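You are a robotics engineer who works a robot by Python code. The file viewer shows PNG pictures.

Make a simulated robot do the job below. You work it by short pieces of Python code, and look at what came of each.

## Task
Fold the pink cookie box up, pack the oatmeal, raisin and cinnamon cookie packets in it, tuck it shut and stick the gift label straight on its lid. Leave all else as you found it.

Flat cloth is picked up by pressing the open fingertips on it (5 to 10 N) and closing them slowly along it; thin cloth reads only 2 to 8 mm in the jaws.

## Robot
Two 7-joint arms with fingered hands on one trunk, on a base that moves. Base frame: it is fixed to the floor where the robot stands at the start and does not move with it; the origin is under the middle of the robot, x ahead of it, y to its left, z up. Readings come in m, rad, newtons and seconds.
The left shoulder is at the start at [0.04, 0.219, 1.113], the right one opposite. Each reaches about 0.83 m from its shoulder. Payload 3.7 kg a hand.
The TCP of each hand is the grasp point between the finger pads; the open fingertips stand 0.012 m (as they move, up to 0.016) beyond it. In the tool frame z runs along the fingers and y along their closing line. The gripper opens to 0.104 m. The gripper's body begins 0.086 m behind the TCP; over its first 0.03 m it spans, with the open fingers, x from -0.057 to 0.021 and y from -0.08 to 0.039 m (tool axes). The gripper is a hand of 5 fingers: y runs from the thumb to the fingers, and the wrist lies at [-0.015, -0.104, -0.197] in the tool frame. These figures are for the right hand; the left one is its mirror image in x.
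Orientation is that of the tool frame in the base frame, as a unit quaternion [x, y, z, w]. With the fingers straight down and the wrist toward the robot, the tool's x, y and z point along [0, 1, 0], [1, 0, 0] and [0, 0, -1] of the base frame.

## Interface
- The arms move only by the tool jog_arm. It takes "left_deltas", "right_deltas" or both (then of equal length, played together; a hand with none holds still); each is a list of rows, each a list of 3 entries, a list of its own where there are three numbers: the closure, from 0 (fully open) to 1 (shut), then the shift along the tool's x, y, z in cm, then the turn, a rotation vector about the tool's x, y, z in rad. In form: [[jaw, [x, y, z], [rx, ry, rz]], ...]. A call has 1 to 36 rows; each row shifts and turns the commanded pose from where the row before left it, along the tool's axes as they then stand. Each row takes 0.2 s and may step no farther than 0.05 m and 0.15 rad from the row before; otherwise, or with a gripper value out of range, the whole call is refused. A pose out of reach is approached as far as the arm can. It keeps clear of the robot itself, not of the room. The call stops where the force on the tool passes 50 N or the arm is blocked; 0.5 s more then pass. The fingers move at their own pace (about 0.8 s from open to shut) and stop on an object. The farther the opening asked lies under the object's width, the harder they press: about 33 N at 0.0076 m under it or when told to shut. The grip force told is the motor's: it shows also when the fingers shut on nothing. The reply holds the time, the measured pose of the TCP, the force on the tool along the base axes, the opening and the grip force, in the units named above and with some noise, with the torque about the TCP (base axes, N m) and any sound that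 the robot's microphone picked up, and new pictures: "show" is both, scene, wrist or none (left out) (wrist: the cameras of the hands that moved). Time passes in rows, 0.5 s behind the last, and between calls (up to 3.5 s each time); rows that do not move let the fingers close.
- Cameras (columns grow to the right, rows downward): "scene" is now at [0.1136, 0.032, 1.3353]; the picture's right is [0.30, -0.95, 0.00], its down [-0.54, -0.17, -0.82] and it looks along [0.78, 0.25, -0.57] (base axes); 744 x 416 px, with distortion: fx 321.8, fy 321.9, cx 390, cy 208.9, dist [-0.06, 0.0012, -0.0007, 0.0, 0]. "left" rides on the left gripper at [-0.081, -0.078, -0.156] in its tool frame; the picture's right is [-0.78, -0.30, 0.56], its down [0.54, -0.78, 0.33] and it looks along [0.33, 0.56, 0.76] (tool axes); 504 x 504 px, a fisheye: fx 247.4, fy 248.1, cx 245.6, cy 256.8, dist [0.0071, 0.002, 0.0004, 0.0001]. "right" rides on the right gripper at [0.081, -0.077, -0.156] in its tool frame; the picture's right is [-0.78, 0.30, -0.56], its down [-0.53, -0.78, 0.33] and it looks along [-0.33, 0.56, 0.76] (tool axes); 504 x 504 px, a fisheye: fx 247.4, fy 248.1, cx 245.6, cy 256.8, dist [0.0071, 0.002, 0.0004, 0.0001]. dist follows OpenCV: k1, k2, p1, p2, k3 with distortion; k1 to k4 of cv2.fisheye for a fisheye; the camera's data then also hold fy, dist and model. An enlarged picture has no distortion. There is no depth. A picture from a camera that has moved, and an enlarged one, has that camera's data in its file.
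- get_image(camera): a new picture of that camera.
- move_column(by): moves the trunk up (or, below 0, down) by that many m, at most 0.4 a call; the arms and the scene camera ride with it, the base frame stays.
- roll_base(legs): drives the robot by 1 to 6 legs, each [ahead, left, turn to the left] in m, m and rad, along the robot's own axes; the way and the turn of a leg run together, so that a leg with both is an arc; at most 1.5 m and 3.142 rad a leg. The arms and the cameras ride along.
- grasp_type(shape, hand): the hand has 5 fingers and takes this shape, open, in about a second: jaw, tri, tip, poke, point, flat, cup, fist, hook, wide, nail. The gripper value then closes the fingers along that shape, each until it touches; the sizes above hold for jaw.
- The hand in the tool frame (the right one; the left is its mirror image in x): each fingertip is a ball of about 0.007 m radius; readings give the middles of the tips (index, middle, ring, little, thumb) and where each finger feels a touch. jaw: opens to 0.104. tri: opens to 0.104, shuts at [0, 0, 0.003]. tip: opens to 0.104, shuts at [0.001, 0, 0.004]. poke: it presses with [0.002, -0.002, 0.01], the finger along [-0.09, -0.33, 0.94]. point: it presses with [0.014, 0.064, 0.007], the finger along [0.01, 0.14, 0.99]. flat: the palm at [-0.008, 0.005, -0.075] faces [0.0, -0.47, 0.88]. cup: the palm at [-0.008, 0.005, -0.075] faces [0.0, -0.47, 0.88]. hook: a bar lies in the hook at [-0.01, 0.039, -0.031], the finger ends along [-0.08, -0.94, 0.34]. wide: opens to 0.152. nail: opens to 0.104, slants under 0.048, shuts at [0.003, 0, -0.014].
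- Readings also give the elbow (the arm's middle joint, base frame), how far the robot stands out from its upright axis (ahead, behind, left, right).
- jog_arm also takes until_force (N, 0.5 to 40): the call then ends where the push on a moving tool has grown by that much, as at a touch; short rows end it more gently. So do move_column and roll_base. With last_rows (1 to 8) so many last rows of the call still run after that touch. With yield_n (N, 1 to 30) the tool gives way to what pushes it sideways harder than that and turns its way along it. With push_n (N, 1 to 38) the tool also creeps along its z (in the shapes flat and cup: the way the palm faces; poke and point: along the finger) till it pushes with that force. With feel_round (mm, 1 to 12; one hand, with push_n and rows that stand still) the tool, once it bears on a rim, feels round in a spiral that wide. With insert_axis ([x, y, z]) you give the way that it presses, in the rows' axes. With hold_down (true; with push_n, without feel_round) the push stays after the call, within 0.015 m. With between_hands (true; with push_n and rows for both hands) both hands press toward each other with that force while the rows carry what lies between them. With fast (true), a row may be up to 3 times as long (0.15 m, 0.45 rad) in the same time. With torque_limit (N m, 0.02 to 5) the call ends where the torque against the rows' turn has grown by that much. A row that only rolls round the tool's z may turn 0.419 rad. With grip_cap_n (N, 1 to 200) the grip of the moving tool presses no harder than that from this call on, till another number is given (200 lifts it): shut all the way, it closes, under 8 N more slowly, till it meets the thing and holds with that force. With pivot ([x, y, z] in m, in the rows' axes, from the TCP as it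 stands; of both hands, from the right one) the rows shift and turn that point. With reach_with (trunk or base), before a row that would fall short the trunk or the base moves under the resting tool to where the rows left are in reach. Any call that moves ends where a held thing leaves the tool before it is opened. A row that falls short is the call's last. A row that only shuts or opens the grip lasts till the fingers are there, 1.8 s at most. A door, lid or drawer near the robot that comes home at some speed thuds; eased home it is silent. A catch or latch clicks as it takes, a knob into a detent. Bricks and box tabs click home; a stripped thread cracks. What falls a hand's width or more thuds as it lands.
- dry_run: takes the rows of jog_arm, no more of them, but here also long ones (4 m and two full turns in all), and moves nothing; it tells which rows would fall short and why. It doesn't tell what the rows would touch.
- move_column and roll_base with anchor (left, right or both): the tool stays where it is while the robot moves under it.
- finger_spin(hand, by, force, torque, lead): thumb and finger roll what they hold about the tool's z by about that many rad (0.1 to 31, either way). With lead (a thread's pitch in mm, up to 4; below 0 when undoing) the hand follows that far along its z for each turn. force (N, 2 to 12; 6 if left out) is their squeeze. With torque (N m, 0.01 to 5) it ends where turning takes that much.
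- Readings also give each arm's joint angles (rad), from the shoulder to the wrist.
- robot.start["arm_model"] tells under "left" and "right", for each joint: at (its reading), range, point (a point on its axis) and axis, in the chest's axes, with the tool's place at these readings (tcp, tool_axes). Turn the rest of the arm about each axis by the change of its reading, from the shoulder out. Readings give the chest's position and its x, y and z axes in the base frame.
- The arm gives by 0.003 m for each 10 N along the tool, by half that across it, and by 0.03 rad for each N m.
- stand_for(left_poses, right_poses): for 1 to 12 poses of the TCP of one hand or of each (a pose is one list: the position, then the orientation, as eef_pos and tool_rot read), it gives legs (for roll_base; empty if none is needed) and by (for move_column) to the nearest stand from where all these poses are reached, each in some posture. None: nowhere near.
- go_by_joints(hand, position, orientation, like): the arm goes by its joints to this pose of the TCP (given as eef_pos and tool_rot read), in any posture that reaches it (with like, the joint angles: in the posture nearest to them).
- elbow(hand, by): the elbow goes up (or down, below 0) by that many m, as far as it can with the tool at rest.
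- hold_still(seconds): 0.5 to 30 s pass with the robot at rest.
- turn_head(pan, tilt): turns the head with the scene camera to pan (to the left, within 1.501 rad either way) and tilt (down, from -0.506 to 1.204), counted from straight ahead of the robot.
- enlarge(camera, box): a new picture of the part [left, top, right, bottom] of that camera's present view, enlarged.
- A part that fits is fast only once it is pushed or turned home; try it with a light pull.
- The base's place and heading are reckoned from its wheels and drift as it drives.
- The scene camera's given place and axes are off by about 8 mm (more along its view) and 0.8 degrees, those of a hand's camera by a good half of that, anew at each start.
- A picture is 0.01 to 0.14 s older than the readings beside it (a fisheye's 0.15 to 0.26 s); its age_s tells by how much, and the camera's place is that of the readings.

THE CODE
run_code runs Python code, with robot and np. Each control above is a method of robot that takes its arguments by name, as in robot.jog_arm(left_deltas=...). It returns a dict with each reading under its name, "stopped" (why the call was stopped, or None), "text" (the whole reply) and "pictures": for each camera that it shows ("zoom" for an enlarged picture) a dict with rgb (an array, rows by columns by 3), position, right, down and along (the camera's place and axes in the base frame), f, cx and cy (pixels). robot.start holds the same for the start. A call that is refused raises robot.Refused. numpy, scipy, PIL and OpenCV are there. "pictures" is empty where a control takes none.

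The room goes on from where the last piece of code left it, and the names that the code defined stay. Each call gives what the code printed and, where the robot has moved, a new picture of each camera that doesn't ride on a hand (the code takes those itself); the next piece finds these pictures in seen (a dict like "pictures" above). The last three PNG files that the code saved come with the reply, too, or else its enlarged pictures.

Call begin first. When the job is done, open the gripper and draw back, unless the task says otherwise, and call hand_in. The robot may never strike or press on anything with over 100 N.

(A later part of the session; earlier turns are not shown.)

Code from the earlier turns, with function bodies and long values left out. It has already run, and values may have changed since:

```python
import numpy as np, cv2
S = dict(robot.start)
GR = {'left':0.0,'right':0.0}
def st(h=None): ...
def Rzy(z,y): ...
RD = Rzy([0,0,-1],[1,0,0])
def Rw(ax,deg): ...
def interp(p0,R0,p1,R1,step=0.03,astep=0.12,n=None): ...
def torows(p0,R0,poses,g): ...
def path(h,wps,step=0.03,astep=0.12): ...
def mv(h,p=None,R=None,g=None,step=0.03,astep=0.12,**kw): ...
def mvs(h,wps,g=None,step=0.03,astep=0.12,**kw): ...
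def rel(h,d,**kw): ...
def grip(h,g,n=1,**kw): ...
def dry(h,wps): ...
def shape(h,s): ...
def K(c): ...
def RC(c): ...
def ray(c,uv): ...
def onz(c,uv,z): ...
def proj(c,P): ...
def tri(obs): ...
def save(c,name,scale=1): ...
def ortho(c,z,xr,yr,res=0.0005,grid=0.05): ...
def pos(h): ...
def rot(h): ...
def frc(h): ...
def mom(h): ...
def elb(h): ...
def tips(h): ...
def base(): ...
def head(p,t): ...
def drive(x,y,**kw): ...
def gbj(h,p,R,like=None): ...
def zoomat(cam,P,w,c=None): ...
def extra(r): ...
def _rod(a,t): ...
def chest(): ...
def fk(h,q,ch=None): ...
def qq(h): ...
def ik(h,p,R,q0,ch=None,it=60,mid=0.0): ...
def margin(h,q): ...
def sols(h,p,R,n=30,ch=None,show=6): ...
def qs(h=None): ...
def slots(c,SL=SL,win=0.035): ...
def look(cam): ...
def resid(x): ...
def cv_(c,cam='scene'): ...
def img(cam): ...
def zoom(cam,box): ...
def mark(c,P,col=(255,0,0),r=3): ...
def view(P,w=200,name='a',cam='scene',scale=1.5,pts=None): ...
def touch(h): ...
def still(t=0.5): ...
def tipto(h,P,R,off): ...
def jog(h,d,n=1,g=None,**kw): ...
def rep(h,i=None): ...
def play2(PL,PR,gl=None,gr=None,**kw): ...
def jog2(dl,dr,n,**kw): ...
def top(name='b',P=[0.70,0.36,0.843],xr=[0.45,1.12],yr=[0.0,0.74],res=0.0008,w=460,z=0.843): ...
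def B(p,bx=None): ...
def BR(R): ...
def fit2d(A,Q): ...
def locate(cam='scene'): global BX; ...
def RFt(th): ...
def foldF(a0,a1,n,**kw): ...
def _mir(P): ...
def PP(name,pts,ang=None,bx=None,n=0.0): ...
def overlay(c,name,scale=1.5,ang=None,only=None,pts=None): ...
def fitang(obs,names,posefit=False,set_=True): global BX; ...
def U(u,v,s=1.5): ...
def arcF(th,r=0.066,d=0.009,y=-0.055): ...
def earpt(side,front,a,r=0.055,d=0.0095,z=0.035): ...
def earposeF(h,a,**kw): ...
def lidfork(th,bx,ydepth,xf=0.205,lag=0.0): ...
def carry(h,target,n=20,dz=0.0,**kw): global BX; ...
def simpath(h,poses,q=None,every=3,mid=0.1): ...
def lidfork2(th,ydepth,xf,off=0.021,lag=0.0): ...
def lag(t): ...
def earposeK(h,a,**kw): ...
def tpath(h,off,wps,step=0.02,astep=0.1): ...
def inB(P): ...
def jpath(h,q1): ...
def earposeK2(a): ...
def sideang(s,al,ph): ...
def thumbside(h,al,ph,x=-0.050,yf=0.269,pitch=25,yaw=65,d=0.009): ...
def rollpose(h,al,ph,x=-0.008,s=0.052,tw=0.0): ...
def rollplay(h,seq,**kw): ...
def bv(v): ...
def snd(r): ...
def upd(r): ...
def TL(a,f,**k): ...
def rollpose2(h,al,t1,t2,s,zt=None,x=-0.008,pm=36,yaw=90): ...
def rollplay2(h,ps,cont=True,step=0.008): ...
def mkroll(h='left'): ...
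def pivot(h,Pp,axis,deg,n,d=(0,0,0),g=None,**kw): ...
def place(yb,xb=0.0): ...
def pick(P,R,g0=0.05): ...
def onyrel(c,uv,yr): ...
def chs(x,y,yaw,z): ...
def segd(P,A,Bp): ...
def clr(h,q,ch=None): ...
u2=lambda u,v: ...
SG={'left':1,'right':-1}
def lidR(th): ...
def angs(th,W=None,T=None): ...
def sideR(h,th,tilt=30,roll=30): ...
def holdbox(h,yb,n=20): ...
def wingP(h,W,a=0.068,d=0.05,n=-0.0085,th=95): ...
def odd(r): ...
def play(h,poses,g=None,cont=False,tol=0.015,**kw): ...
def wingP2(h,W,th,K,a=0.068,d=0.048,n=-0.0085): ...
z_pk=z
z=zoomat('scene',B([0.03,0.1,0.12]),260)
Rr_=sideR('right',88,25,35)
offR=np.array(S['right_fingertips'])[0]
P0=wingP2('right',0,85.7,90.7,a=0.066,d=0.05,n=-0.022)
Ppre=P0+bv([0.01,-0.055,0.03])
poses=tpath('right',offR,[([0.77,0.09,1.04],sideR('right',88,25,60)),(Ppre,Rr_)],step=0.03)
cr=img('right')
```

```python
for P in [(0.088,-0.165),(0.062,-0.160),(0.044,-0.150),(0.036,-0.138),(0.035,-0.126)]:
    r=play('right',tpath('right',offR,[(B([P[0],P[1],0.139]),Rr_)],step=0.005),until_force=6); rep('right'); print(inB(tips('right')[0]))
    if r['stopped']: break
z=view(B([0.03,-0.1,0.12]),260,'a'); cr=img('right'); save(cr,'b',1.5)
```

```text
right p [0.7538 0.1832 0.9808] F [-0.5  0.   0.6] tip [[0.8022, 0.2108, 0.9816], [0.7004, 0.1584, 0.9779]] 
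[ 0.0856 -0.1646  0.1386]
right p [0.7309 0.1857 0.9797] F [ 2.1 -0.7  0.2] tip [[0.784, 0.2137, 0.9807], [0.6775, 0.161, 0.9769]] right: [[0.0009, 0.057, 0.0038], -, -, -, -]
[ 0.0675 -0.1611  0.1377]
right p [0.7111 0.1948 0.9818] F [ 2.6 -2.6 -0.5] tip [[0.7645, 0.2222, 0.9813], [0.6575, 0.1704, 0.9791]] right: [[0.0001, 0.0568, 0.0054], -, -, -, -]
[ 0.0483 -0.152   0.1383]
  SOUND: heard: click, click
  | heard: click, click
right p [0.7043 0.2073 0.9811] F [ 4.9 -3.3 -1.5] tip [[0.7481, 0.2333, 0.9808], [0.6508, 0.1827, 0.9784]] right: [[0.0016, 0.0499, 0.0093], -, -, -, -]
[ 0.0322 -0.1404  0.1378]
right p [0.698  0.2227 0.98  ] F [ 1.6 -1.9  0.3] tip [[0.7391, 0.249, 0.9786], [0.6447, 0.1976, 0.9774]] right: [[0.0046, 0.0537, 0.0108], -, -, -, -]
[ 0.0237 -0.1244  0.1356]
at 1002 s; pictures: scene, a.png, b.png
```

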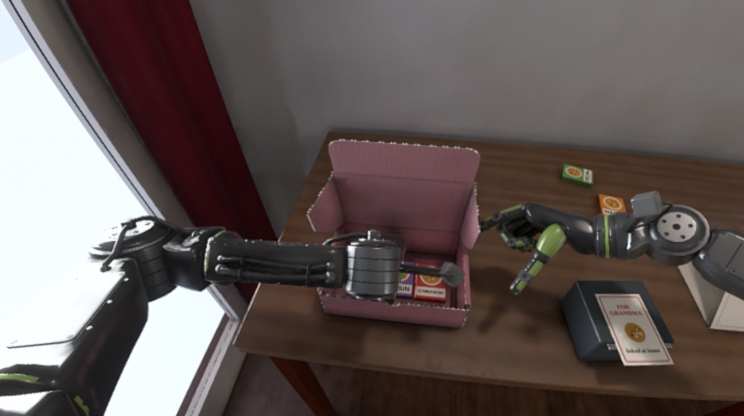

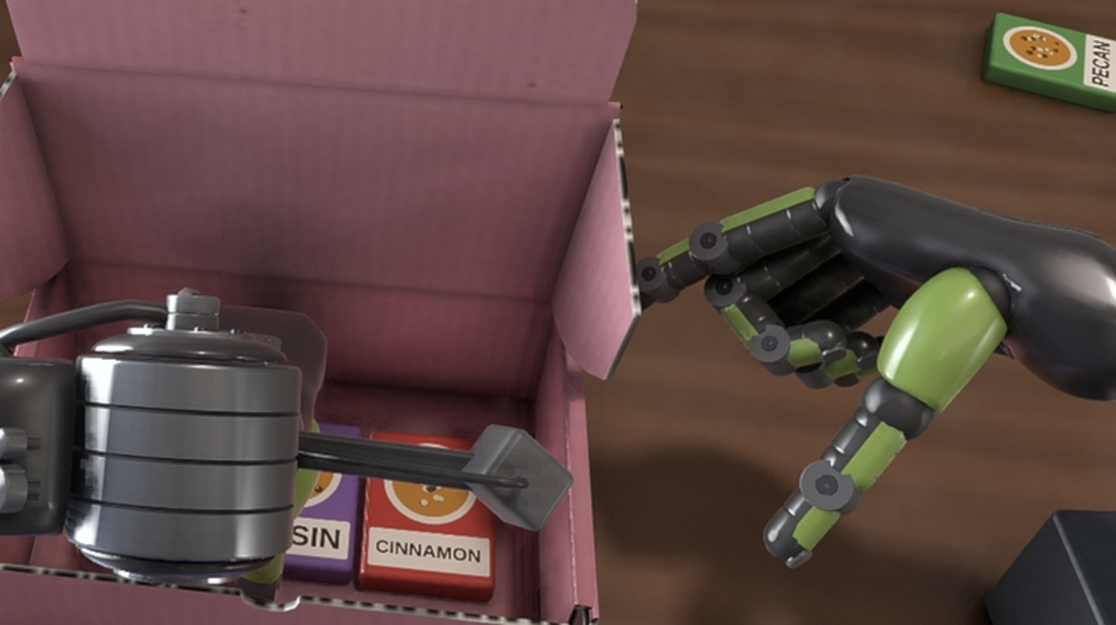

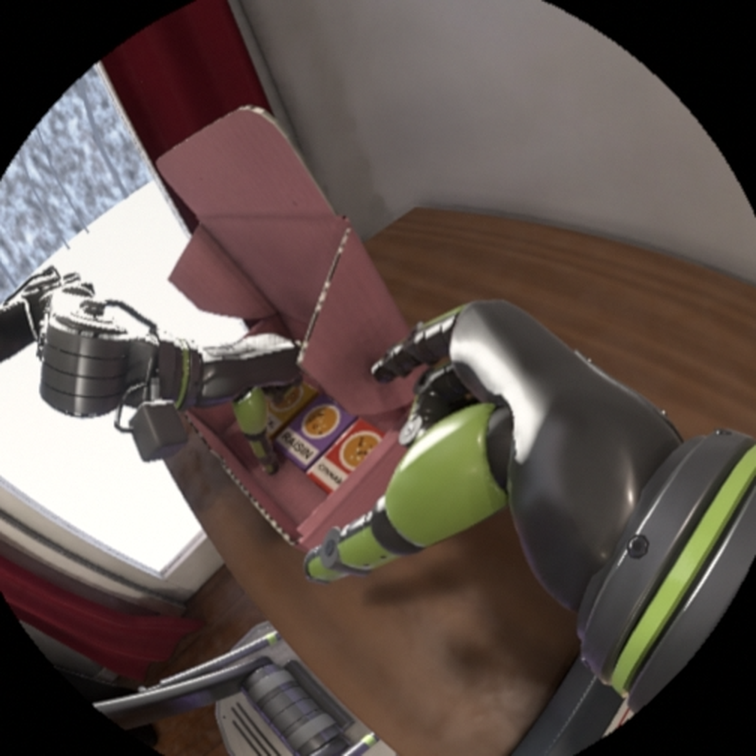

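```python
r=jog('right',bv([0.006,0.006,0.001]),3,until_force=6); rep('right'); print(inB(tips('right')[0]))
r=jog('right',bv([0.002,0.005,0.001]),3,until_force=6); rep('right'); print(inB(tips('right')[0]))
z_pk=view(B([0.03,-0.1,0.12]),260,'a')
jog('right',bv([0.0,-0.06,0.01]),8); rep('right')
z=view(B([0.03,-0.1,0.12]),260,'b')
```

```text
right p [0.704  0.2293 0.9825] F [ 1.2 -2.8 -0.8] tip [[0.755, 0.2571, 0.9828], [0.6508, 0.204, 0.9798]] right: [[0.0039, 0.0654, 0.0059], -, -, -, -]
[ 0.0398 -0.1169  0.1398]
right p [0.7046 0.2342 0.9823] F [-0.9 -2.3 -1. ] tip [[0.7567, 0.2632, 0.9844], [0.6514, 0.2089, 0.9797]] right: [[0.0043, 0.0666, 0.0059], -, -, -, -]
[ 0.0417 -0.1108  0.1414]
right p [0.7109 0.1751 0.9935] F [ 0.  -0.7 -0.5] tip [[0.7617, 0.2029, 0.9947], [0.6578, 0.1497, 0.9907]]
at 1009 s; pictures: scene, a.png, b.png
```

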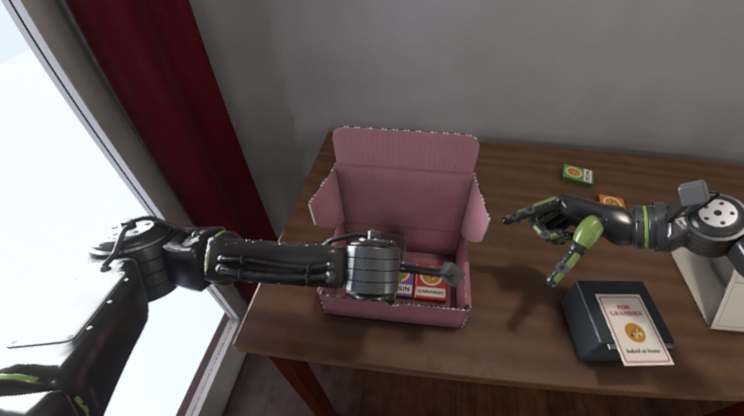

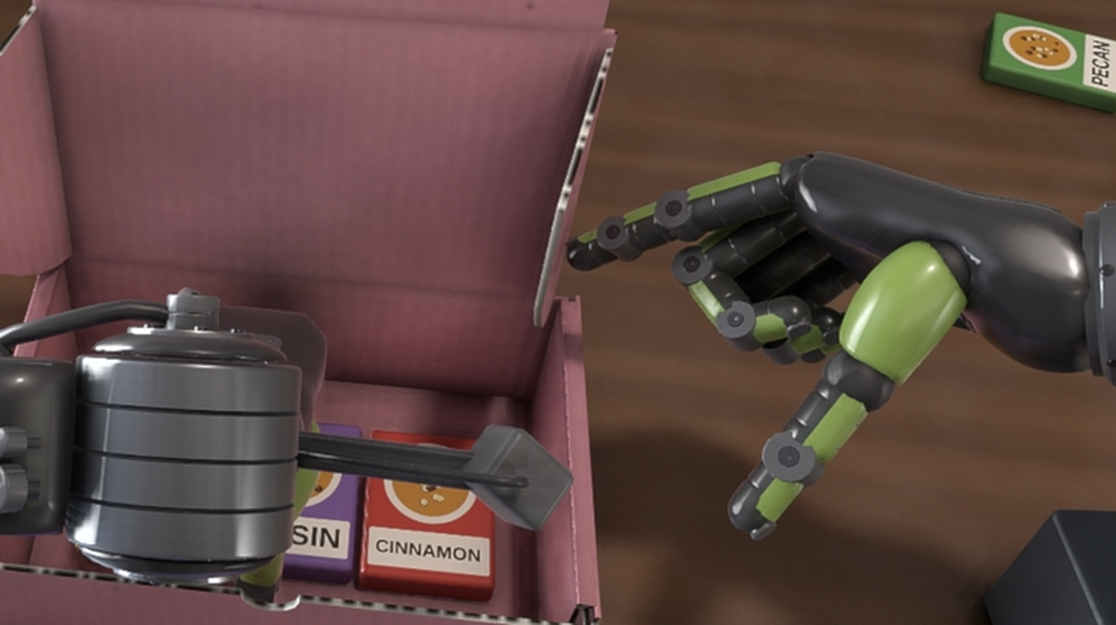

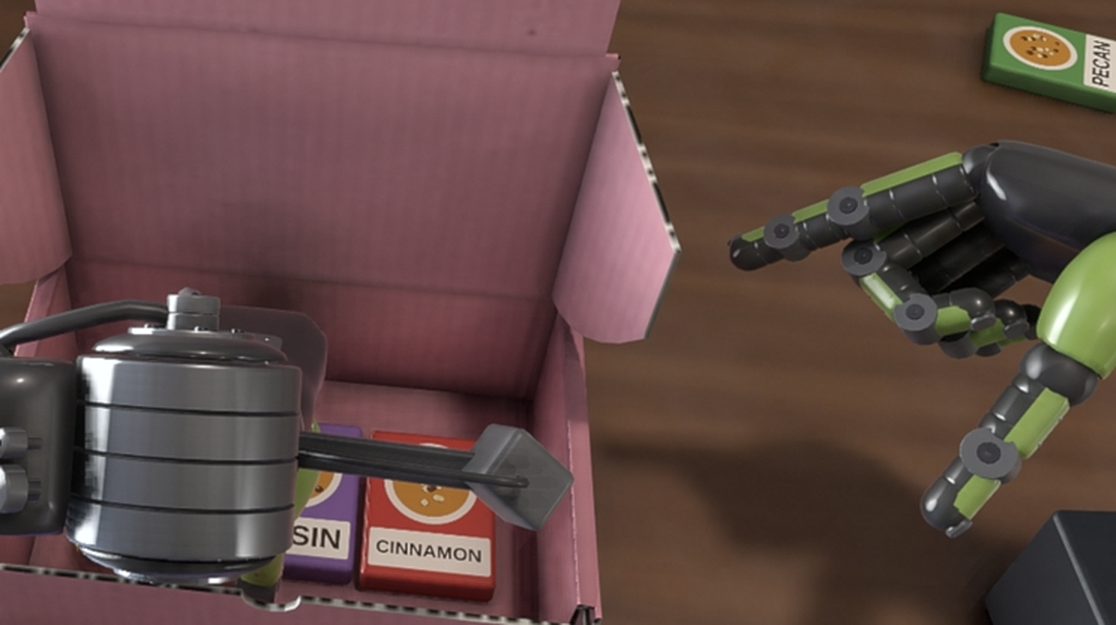

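```python
fitang([(z,U(679,248),'DR',(0.273,-0.178)),(z,U(645,338),'DR',(0.219,-0.178)),(z,U(620,56),'D',(0.3035,-0.11)),(z,U(26,13),'D',(0.3035,0.11))],['D','DR'])
jog('left',[0,0,0.012],3); jog('left',[-0.005,0,0.03],2); jog('left',[-0.015,0,0.085],4); rep('left')
mv('left',B([-0.06,0.14,0.14]),BR(Rw('z',-20)*RD)); shape('left','poke'); 
mvs('right',[(B([-0.04,-0.2,0.16]),BR(Rw('z',35)*Rw('y',-15)*RD)),(B([-0.06,-0.14,0.14]),BR(Rw('z',20)*RD))]); shape('right','poke'); qs()
print(np.array(S['right_fingertips']),np.array(S['left_fingertips']))
zb=zoomat('scene',B([0,0,0.1]),400); overlay(zb,'a')
```

```text
{'D': 3.3, 'DR': 69.9} box [0.7115 0.3726] yaw 1.8 res mm [0.6 0.3 1.  0.3]
left p [0.6939 0.3839 0.9706] F [-0.6  0.4 -0.2] tip [[0.748, 0.3772, 0.9673], [0.6386, 0.3825, 0.9672]] 
left [ 1.297  1.1   -1.246  2.44   1.021 -1.346  0.986] elbow [0.4495 0.8299 1.1376]
right [ 1.569  0.897 -1.548  2.435  0.97  -1.356  1.258] elbow [ 0.5424 -0.1152  1.1782]
[[ 0.0021  0.0028  0.0042]
 [-0.0093 -0.004  -0.0447]
 [-0.0248 -0.0071 -0.0526]
 [-0.0386 -0.0087 -0.0555]
 [ 0.0124 -0.0006 -0.0354]] [[-0.002  -0.0007  0.0034]
 [ 0.0085 -0.0031 -0.0461]
 [ 0.0251 -0.0063 -0.0565]
 [ 0.037  -0.0078 -0.0618]
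 [-0.0061 -0.0041 -0.0406]]
at 1021 s; pictures: scene, a.png
```

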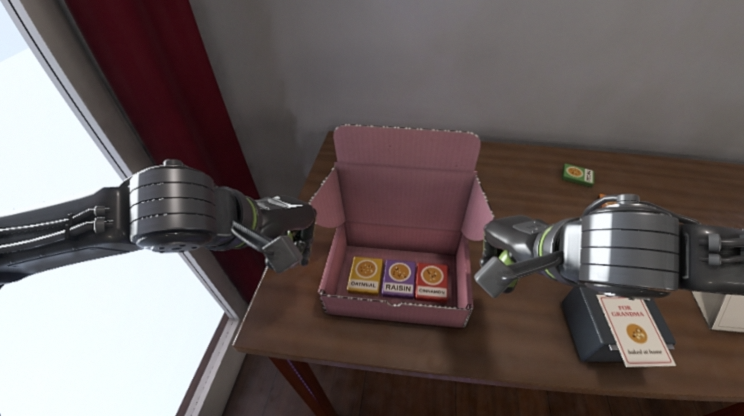

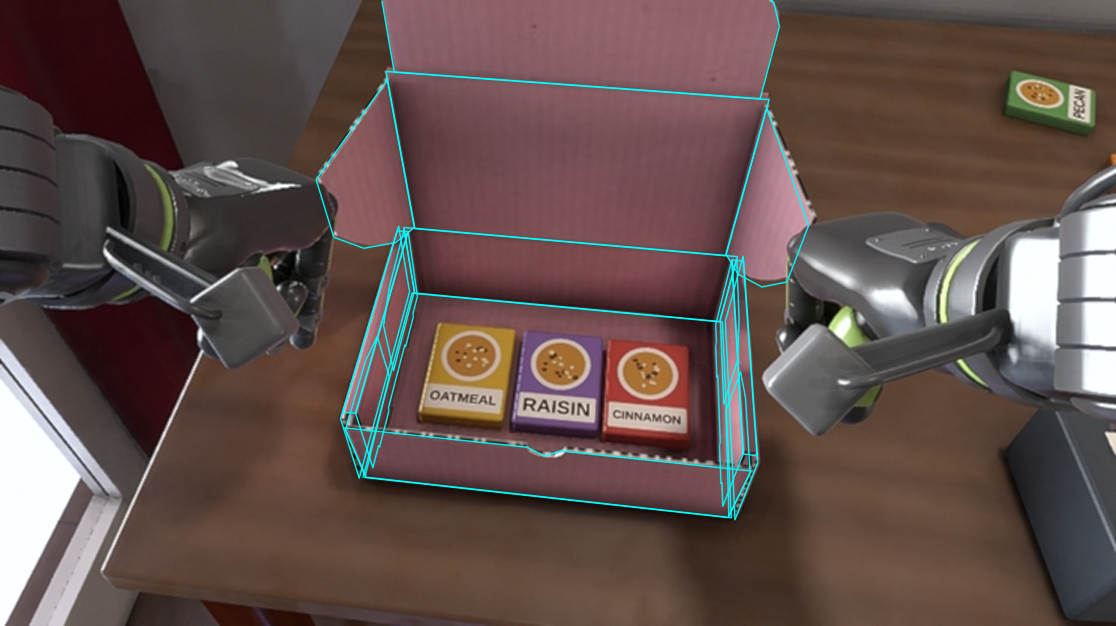

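```python
for h in ('right','left'):
    s=SG[h]; off=np.array(S[h+'_fingertips'])[0]; R=rot(h)
    play(h,tpath(h,off,[(B([-0.04,s*0.1175,0.105]),R)],step=0.015))
    r=play(h,tpath(h,off,[(B([-0.04,s*0.1175,0.080]),R)],step=0.003),until_force=2); rep(h); print(h,inB(tips(h)[0]))
    grip(h,GR[h],8,push_n=10); rep(h); print(h,inB(tips(h)[0]))
    view(B([-0.02,s*0.11,0.06]),150,'a' if h=='right' else 'b')
    jog(h,[0,0,0.012],3); jog(h,bv([-0.02,s*0.03,0.05]),3)
```

```text
stopped: stopped in row 10 (right hand): the force on the tool changed by as much as was asked; the commanded
right p [0.6749 0.2493 0.9321] F [0.4 0.8 0.4] tip [[0.672, 0.2514, 0.9294], [0.6692, 0.2534, 0.9734]] 
right [-0.0433 -0.1199  0.0864]
right p [0.6739 0.2487 0.9309] F [ 0.5  1.3 12.3] tip [[0.6732, 0.2504, 0.9281], [0.6691, 0.2527, 0.9718]] right: [[0.0049, 0.003, 0.0098], -, -, -, -]
right [-0.0421 -0.121   0.0851]
stopped: stopped in row 9 (left hand): the force on the tool changed by as much as was asked; the commanded p
left p [0.67   0.4912 0.9315] F [-0.9  0.4  1.5] tip [[0.6693, 0.4877, 0.9281], [0.6644, 0.4867, 0.9721]] left: [[-0.0055, 0.003, 0.0104], -, -, -, -]
left [-0.0385  0.1164  0.0851]
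left p [0.6695 0.4909 0.9314] F [ 2.3 -1.9  9. ] tip [[0.6688, 0.4889, 0.9282], [0.6635, 0.4866, 0.972]] left: [[-0.0042, 0.0029, 0.0108], -, -, -, -]
left [-0.039   0.1175  0.0852]
at 1036 s; pictures: scene, a.png, b.png
```

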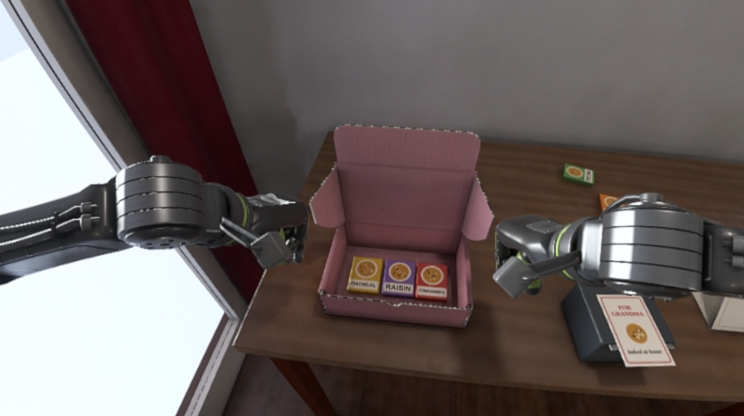

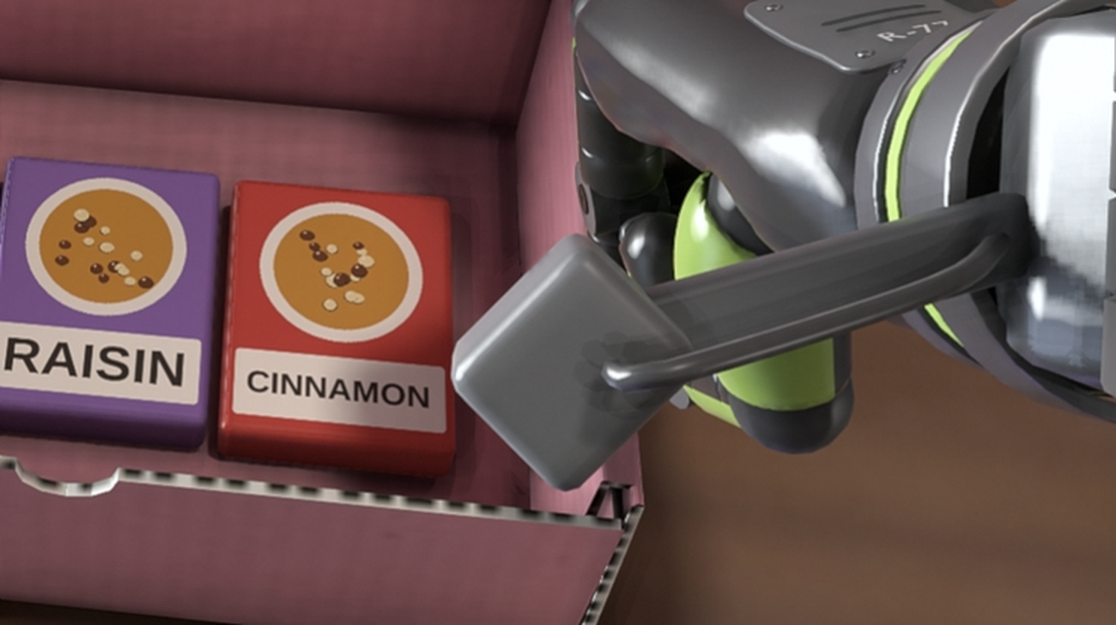

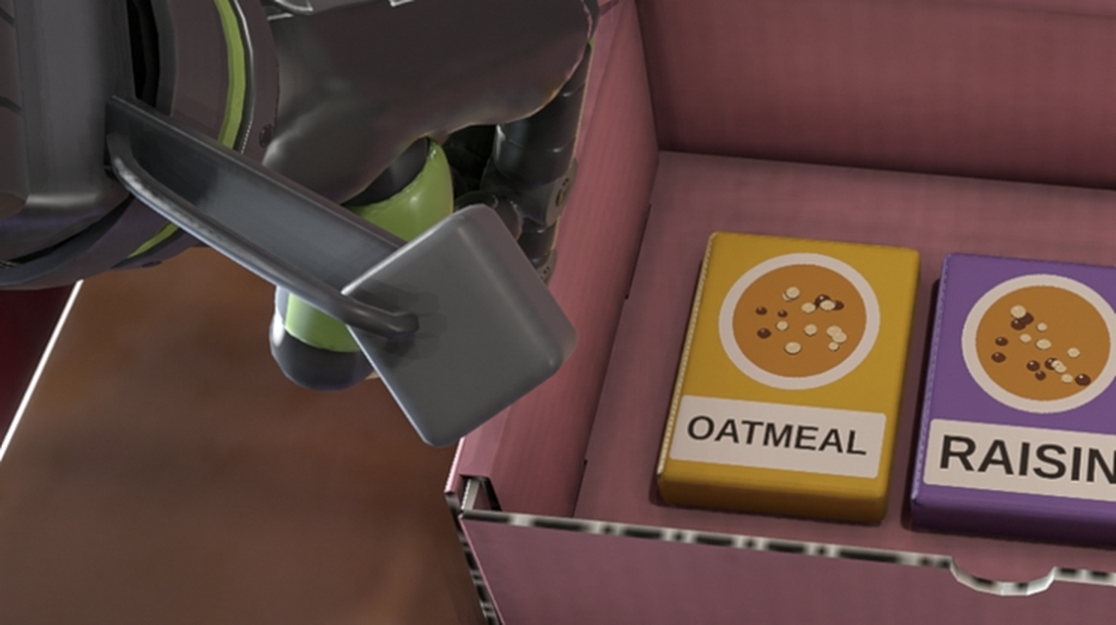

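```python
def tuckpose(T,th,yb=-0.06,d=0.057,K=90.5):
    P=PP('T',(0.3035+d,yb),{'K':K,'D':180-th-K,'T':T}); a=np.radians(th-T)
    return P,BR(Rzy([np.cos(a),0,-np.sin(a)],[np.sin(a),0,np.cos(a)]))
P,R=tuckpose(0,86); print(P,R.as_matrix().round(2))
wps=[(B([-0.04,-0.17,0.25]),BR(RD)),(B([0.0,-0.1,0.35]),R),(P+[0,0,0.05],R),(P,R)]+[tuckpose(T,87) for T in range(15,95,15)]
simpath('right',path('right',wps),every=3)
print(dry('right',wps))
```

```text
[0.7748 0.3146 1.125 ] [[-0.03  1.    0.07]
 [ 1.    0.03  0.  ]
 [ 0.    0.07 -1.  ]]
0 [ 1.63  0.92 -1.48  2.42  1.08 -1.43  1.28] e 0.000 elb [ 0.54 -0.12  1.19] wr [0.56 0.17 1.21]
3 [ 1.94  0.84 -1.51  2.29  1.33 -1.59  1.45] e 0.000 elb [ 0.54 -0.11  1.26] wr [0.57 0.18 1.29]
6 [ 2.13  0.67 -1.57  2.1   1.44 -1.56  1.44] e 0.000 elb [ 0.55 -0.06  1.31] wr [0.59 0.23 1.35]
9 [ 2.18  0.5  -1.6   1.88  1.46 -1.52  1.38] e 0.000 elb [ 0.56 -0.02  1.34] wr [0.62 0.27 1.38]
12 [ 2.08  0.41 -1.65  1.76  1.35 -1.46  1.38] e 0.000 elb [0.59 0.01 1.32] wr [0.66 0.3  1.34]
15 [ 2.04  0.43 -1.69  1.96  1.11 -1.46  1.58] e 0.000 elb [0.59 0.   1.31] wr [0.62 0.29 1.29]
18 [ 2.01  0.43 -1.74  2.18  0.79 -1.59  1.81] e 0.000 elb [0.59 0.01 1.3 ] wr [0.57 0.29 1.24]
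21 [ 1.92  0.37 -1.85  2.32  0.42 -1.81  1.96] e 0.000 elb [0.61 0.02 1.27] wr [0.53 0.29 1.18]
24 [ 2.13  0.07 -2.28  2.36  0.34 -1.97  2.45] e 0.000 elb [0.6  0.11 1.33] wr [0.51 0.29 1.11]
26 [ 2.31 -0.37 -2.54  2.31  0.63 -1.98  2.97] e 0.009 elb [0.54 0.24 1.36] wr [0.51 0.3  1.07]
27 [ 2.33 -0.37 -2.54  2.29  0.63 -1.98  2.97] e 0.031 elb [0.54 0.24 1.36] wr [0.51 0.3  1.08]
28 [ 2.34 -0.37 -2.54  2.28  0.63 -1.98  2.97] e 0.054 elb [0.54 0.24 1.37] wr [0.52 0.3  1.08]
29 [ 2.35 -0.37 -2.54  2.27  0.63 -1.98  2.97] e 0.078 elb [0.53 0.24 1.37] wr [0.52 0.31 1.08]
30 [ 2.36 -0.37 -2.54  2.25  0.62 -1.98  2.97] e 0.102 elb [0.53 0.24 1.37] wr [0.52 0.31 1.09]
31 [ 2.37 -0.37 -2.54  2.24  0.62 -1.98  2.97] e 0.126 elb [0.53 0.24 1.37] wr [0.53 0.31 1.09]
every row is in reach
right fingertips at the last pose, as now bent (base frame): [[0.538, 0.582, 1.063], [0.499, 0.55, 1.058], [0.498, 0.532, 1.054], [0.498, 0.517, 1.052], [0.498, 0.566, 1.059]]
at 1036 s; pictures: scene
```

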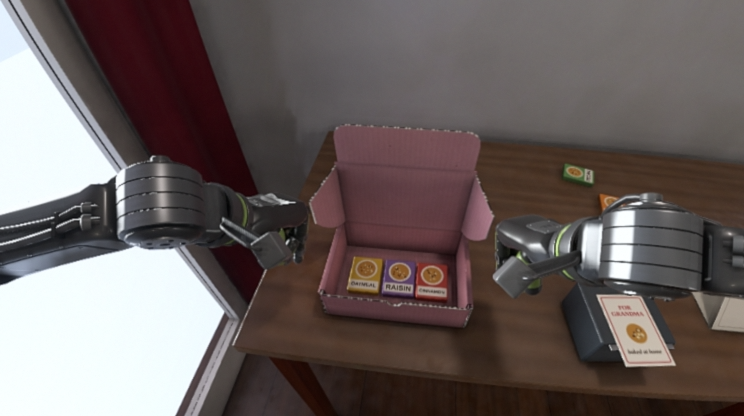

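```python
def tuckpose(T,th,yb=-0.075,d=0.055,K=90.5,roll=45):
    P=PP('T',(0.3035+d,yb),{'K':K,'D':180-th-K,'T':T}); a=np.radians(th-T); r=np.radians(roll)
    return P,BR(Rzy([np.cos(a)*np.cos(r),np.sin(r),-np.sin(a)*np.cos(r)],[np.sin(a),0,np.cos(a)]))
for roll in (40,55):
    P,R=tuckpose(0,86,roll=roll); Pa=P-R.apply([0,0,0.06])
    wps=[(B([-0.02,-0.21,0.25]),tuckpose(0,86,roll=20)[1]),(Pa+[-0.02,-0.01,0.0],R),(Pa,R),(P,R)]+[tuckpose(T,87,roll=roll) for T in range(15,95,15)]
    print(roll); simpath('right',path('right',wps),every=4)
```

```text
40
0 [ 1.57  1.01 -1.45  2.43  1.06 -1.32  1.22] e 0.000 elb [ 0.51 -0.14  1.18] wr [0.57 0.14 1.2 ]
4 [ 1.64  1.22 -1.27  2.32  1.3  -1.24  1.28] e 0.000 elb [ 0.46 -0.18  1.19] wr [0.58 0.08 1.27]
8 [ 1.63  1.02 -1.2   2.11  1.37 -1.11  1.38] e 0.000 elb [ 0.51 -0.14  1.19] wr [0.63 0.1  1.3 ]
12 [ 1.53  0.82 -1.24  2.02  1.16 -1.03  1.51] e 0.000 elb [ 0.56 -0.1   1.17] wr [0.67 0.16 1.26]
16 [ 1.34  0.89 -1.18  2.25  0.66 -0.96  1.64] e 0.000 elb [ 0.54 -0.12  1.13] wr [0.61 0.16 1.21]
20 [ 0.99  0.9  -1.07  2.39  0.06 -0.88  1.67] e 0.000 elb [ 0.51 -0.12  1.07] wr [0.58 0.15 1.14]
24 [ 0.55  0.82 -0.89  2.35 -0.61 -0.62  1.71] e 0.000 elb [ 0.46 -0.11  0.99] wr [0.56 0.15 1.06]
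28 [-0.03  0.16 -0.24  2.16 -1.21  0.27  1.63] e 0.000 elb [0.33 0.06 0.86] wr [0.58 0.15 0.99]
30 [-0.05  0.01 -0.13  2.03 -0.92  0.57  1.19] e 0.000 elb [0.32 0.11 0.86] wr [0.6  0.16 0.95]
55
0 [ 1.57  1.01 -1.45  2.43  1.06 -1.32  1.22] e 0.000 elb [ 0.51 -0.14  1.18] wr [0.57 0.14 1.2 ]
4 [ 1.64  1.22 -1.27  2.32  1.3  -1.24  1.28] e 0.000 elb [ 0.46 -0.18  1.19] wr [0.58 0.08 1.27]
8 [ 1.51  1.16 -1.18  2.16  1.4  -0.91  1.34] e 0.000 elb [ 0.47 -0.17  1.17] wr [0.63 0.06 1.26]
12 [ 1.4   0.98 -1.15  2.04  1.28 -0.76  1.46] e 0.000 elb [ 0.52 -0.14  1.15] wr [0.67 0.1  1.23]
16 [ 1.18  0.94 -1.07  2.17  0.79 -0.67  1.62] e 0.000 elb [ 0.52 -0.13  1.11] wr [0.64 0.13 1.18]
20 [ 0.8   0.92 -0.86  2.27  0.26 -0.52  1.62] e 0.000 elb [ 0.48 -0.13  1.04] wr [0.61 0.12 1.13]
24 [ 0.4   0.76 -0.61  2.24 -0.15 -0.23  1.48] e 0.000 elb [ 0.44 -0.1   0.96] wr [0.6  0.12 1.06]
28 [ 0.17  0.52 -0.41  2.08 -0.36  0.23  1.24] e 0.000 elb [ 0.39 -0.04  0.9 ] wr [0.61 0.12 1.  ]
31 [ 0.13  0.37 -0.33  1.91 -0.39  0.6   1.03] e 0.000 elb [0.38 0.   0.88] wr [0.64 0.12 0.96]
at 1036 s; pictures: none, as the robot has not moved
```

```python
mv('left',[0.62,0.58,1.0],Rw('z',-40)*RD); qs('left')
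mv('right',B([-0.06,-0.19,0.17]),None); shape('right','tri')
P,R=tuckpose(0,86,roll=45); Pa=P-R.apply([0,0,0.075])
wps=[(B([-0.03,-0.23,0.26]),tuckpose(0,86,roll=25)[1]),(Pa+[-0.03,-0.03,0.01],R),(Pa,R)]
mvs('right',wps,g=0.55); qs('right'); rep('right')
z=zoomat('scene',B([0.05,-0.05,0.22]),330); overlay(z,'a',only=['D','T','DL','DR']); cr=img('right'); overlay(cr,'b',only=['D','T','DL','DR'])
```

```text
left [ 1.255  1.468 -1.14   2.363  1.524 -1.042  0.175] elbow [0.3417 0.8667 1.1658]
right [ 1.662  0.998 -1.257  1.993  1.438 -0.934  1.354] elbow [ 0.5155 -0.1379  1.1997]
right p [0.7728 0.2497 1.175 ] F [ 0.6  0.3 -0.3] tip [[0.8022, 0.2597, 1.1805], [0.7421, 0.2508, 1.1706]]
at 1043 s; pictures: scene, a.png, b.png
```

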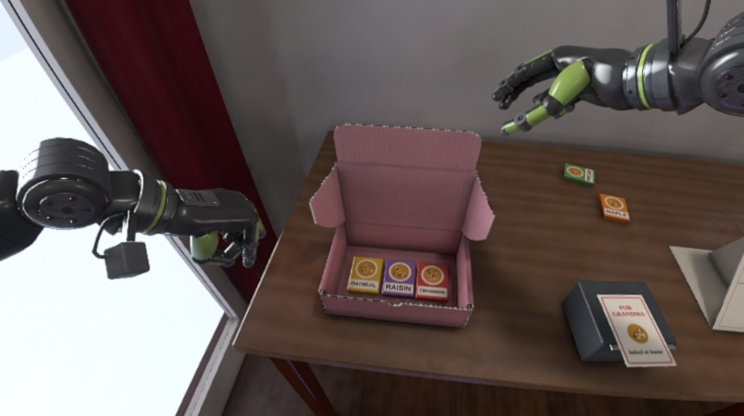

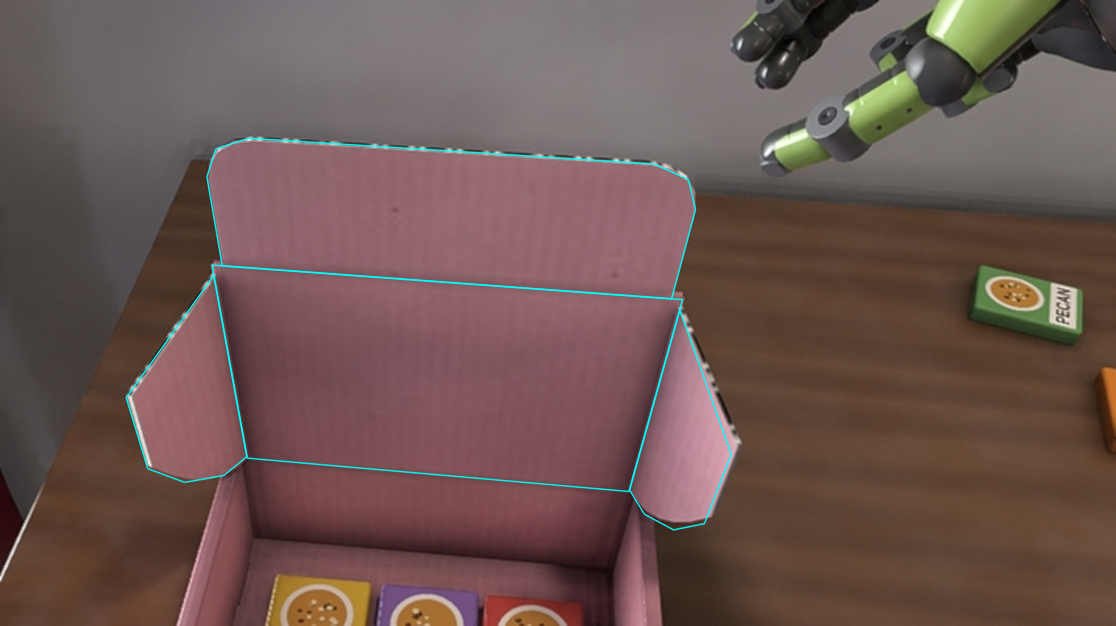

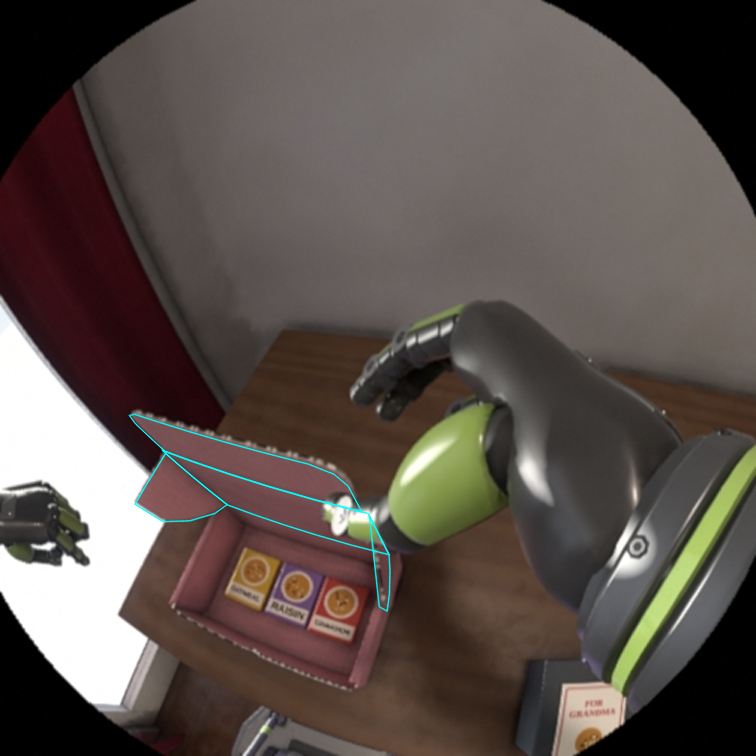

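```python
kw=dict(yb=-0.08,d=0.053,roll=45)
P,R=tuckpose(0,86.5,**kw)
r=mv('right',P,R,step=0.012,until_force=3); rep('right')
grip('right',1.0,1,grip_cap_n=25); grip('right',1.0,3); st('right'); print(touch('right'))
if not r['stopped'] and 'right_touch' in S['text']:
    poses=[tuckpose(T,86.5+T*0.08,**kw) for T in range(3,46,3)]
    play('right',poses); rep('right'); qs('right')
z=zoomat('scene',B([0.02,-0.03,0.15]),400); overlay(z,'a',ang={'K':90.5,'D':-0.6,'T':45},only=['B','F','K','D','T']); cr=img('right'); overlay(cr,'b',ang={'K':90.5,'D':-0.6,'T':45},only=['D','T'])
```

```text
right p [0.7768 0.2939 1.1206] F [ 0.8  0.5 -0.2] tip [[0.8062, 0.304, 1.1259], [0.746, 0.2949, 1.1164]] 
right p [0.7783 0.2936 1.1187] x [-0.07  0.71  0.7 ] y [1.   0.03 0.06] z [ 0.02  0.71 -0.71] F [-0.3848 -0.3768 -0.5   ] gap 0.0 gf 25.4 tri
right_touch: [[0.0117, 0.0, 0.0038], [-0.0069, -0.0004, 0.0024], -, -, [0.0019, -0.0028, 0.002]]
right p [0.7499 0.2953 1.1112] F [-0.5  0.6  2.6] tip [[0.7541, 0.3041, 1.119], [0.7462, 0.2988, 1.1085]] right: [[0.01, 0.0038, 0.0025], [-0.0052, 0.0013, 0.0026], -, -, [0.003, -0.0015, 0.0028]]
right [ 1.026  0.986 -1.166  2.339 -0.106 -0.686  1.89 ] elbow [ 0.4962 -0.1374  1.0876]
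at 1052 s; pictures: scene, a.png, b.png
```

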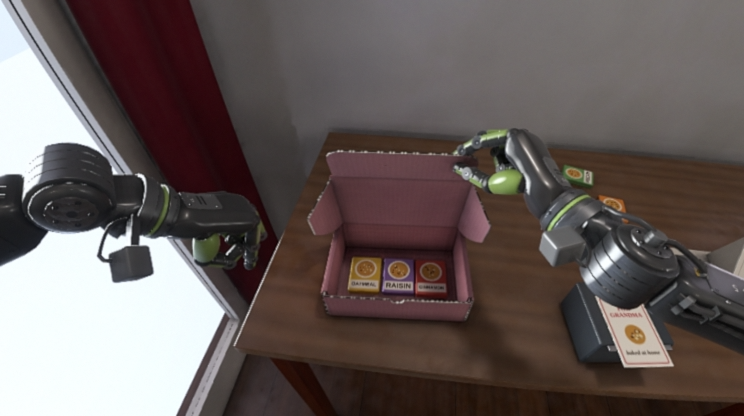

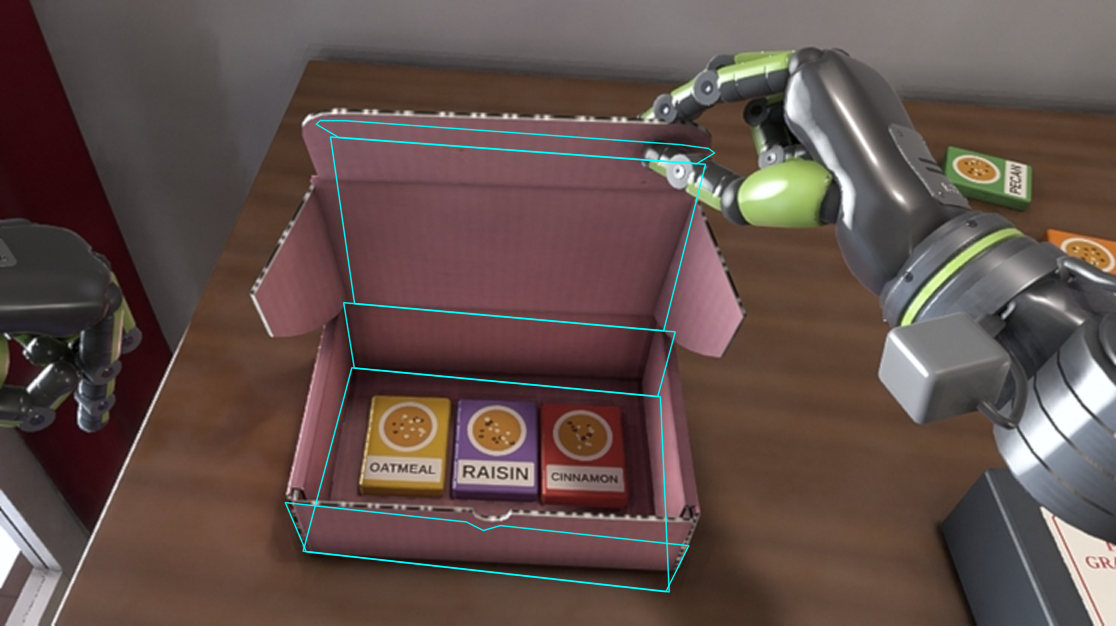

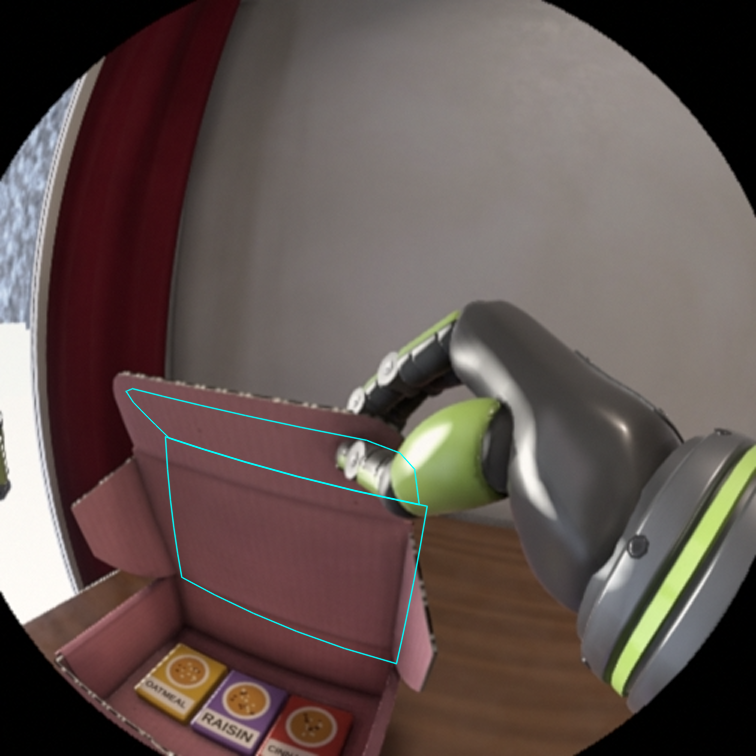

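```python
obs=[(z,U(290,501),'F',(-0.1545,0.118)),(z,U(695,519),'F',(-0.1545,-0.118)),(z,U(679,568),'R',(-0.0775,-0.121)),(z,U(312,177),'D',(0.3035,0.11)),(z,U(252,294),'DL',(0.273,0.178)),(z,U(272,335),'DL',(0.219,0.178)),(z,U(745,315),'DR',(0.273,-0.178)),(z,U(722,356),'DR',(0.219,-0.178)),(z,U(337,109),'T',(0.3765,0.084)),(cr,U(131,375),'T',(0.3765,0.084)),(cr,U(133,447),'D',(0.3035,0.11)),(cr,U(72,506),'DL',(0.273,0.178)),(cr,U(413,522),'D',(0.3035,-0.11))]
fitang(obs,['K','D','T','DL','DR'],posefit=True)
overlay(z,'a'); overlay(cr,'b')
print(inB(pos('right')),inB(tips('right')),S['right_finger_gap'],mom('right'))
print(inB(PP('T',(0.3035,-0.08))),inB(PP('T',(0.3765,-0.08))))
```

```text
{'K': 89.9, 'D': 13.5, 'T': 7.4, 'DL': 62.6, 'DR': 67.3} box [0.7205 0.3735] yaw 5.6 res mm [2.3 0.3 1.4 0.7 1.2 0.7 0.5 0.7 1.9 5.2 2.  1.8 1.1]
[ 0.0217 -0.0807  0.2682] [[ 0.0267 -0.0724  0.276 ]
 [ 0.0288 -0.0842  0.2677]
 [-0.0058 -0.144   0.286 ]
 [-0.0041 -0.1564  0.2799]
 [ 0.0183 -0.0769  0.2655]] 0.0 [ 0.021   0.1219 -0.02  ]
[ 0.0421 -0.08    0.2214] [ 0.0162 -0.08    0.2897]
at 1052 s; pictures: a.png, b.png
```

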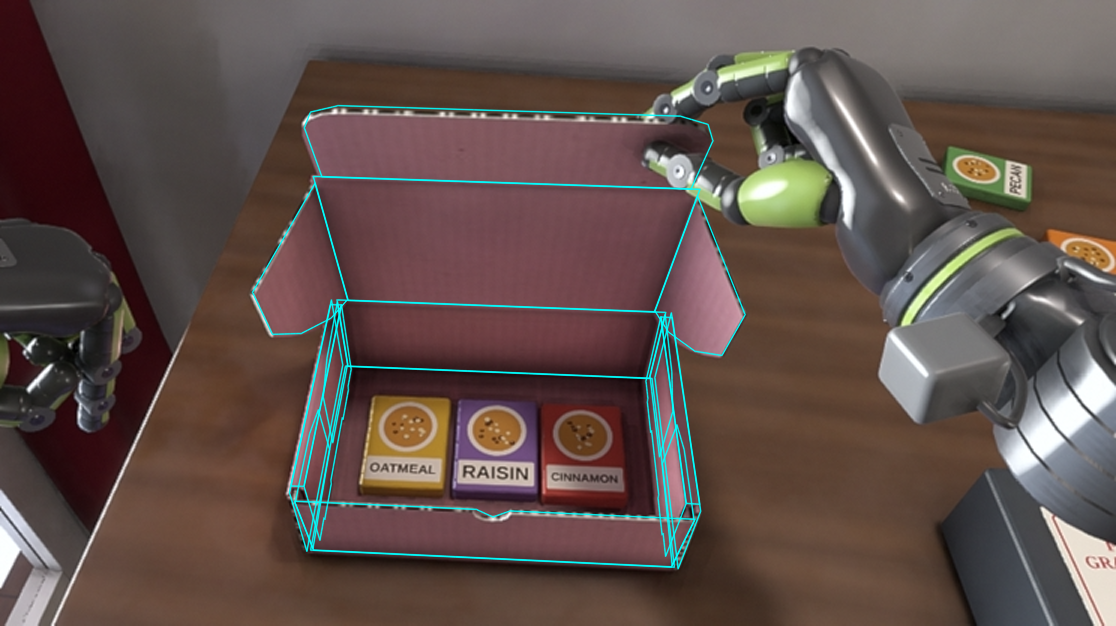

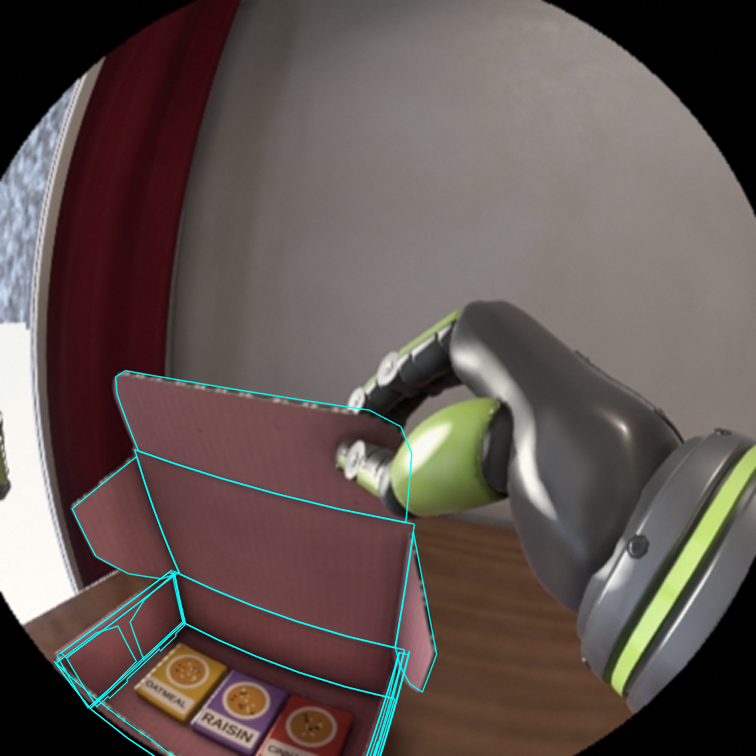

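```python
for i in range(3):
    r=jog('right',bv([0.002,0,-0.005]),3,until_force=10); still(0.5); rep('right'); print(inB(pos('right')))
    if r['stopped']: break
z=zoomat('scene',B([0.02,-0.03,0.15]),400); overlay(z,'a',ang={'K':90,'D':3,'T':45},only=['B','F','K','D','T']); cr=img('right'); overlay(cr,'b',ang={'K':90,'D':3,'T':45},only=['D','T'])
```

```text
right p [0.7494 0.2956 1.1098] F [-2.3 -0.6  9.4] tip [[0.7525, 0.3057, 1.1188], [0.7447, 0.2983, 1.1074]] right: [[0.0104, 0.0049, 0.0031], [-0.0099, 0.0004, 0.0012], -, -, [0.0021, 0.0001, 0.0027]]
[ 0.0212 -0.0803  0.2668]
right p [0.7516 0.2958 1.1084] F [-2.7  1.2 15.4] tip [[0.7541, 0.3063, 1.1163], [0.7485, 0.2992, 1.1066]] right: [[0.0112, 0.0055, 0.0038], [-0.0094, 0.0012, 0.0011], -, -, [0.0013, 0.0002, 0.0034]]
[ 0.0233 -0.0804  0.2654]
right p [0.7531 0.2927 1.1025] F [-2.9 -0.4 15.2] tip [[0.7571, 0.3018, 1.1117], [0.7483, 0.2979, 1.1062]] right: [[0.0089, 0.006, 0.0032], [-0.0054, 0.0029, 0.0016], -, -, [0.0066, 0.0041, 0.0009]]
[ 0.0246 -0.0836  0.2595]
at 1057 s; pictures: scene, a.png, b.png
```

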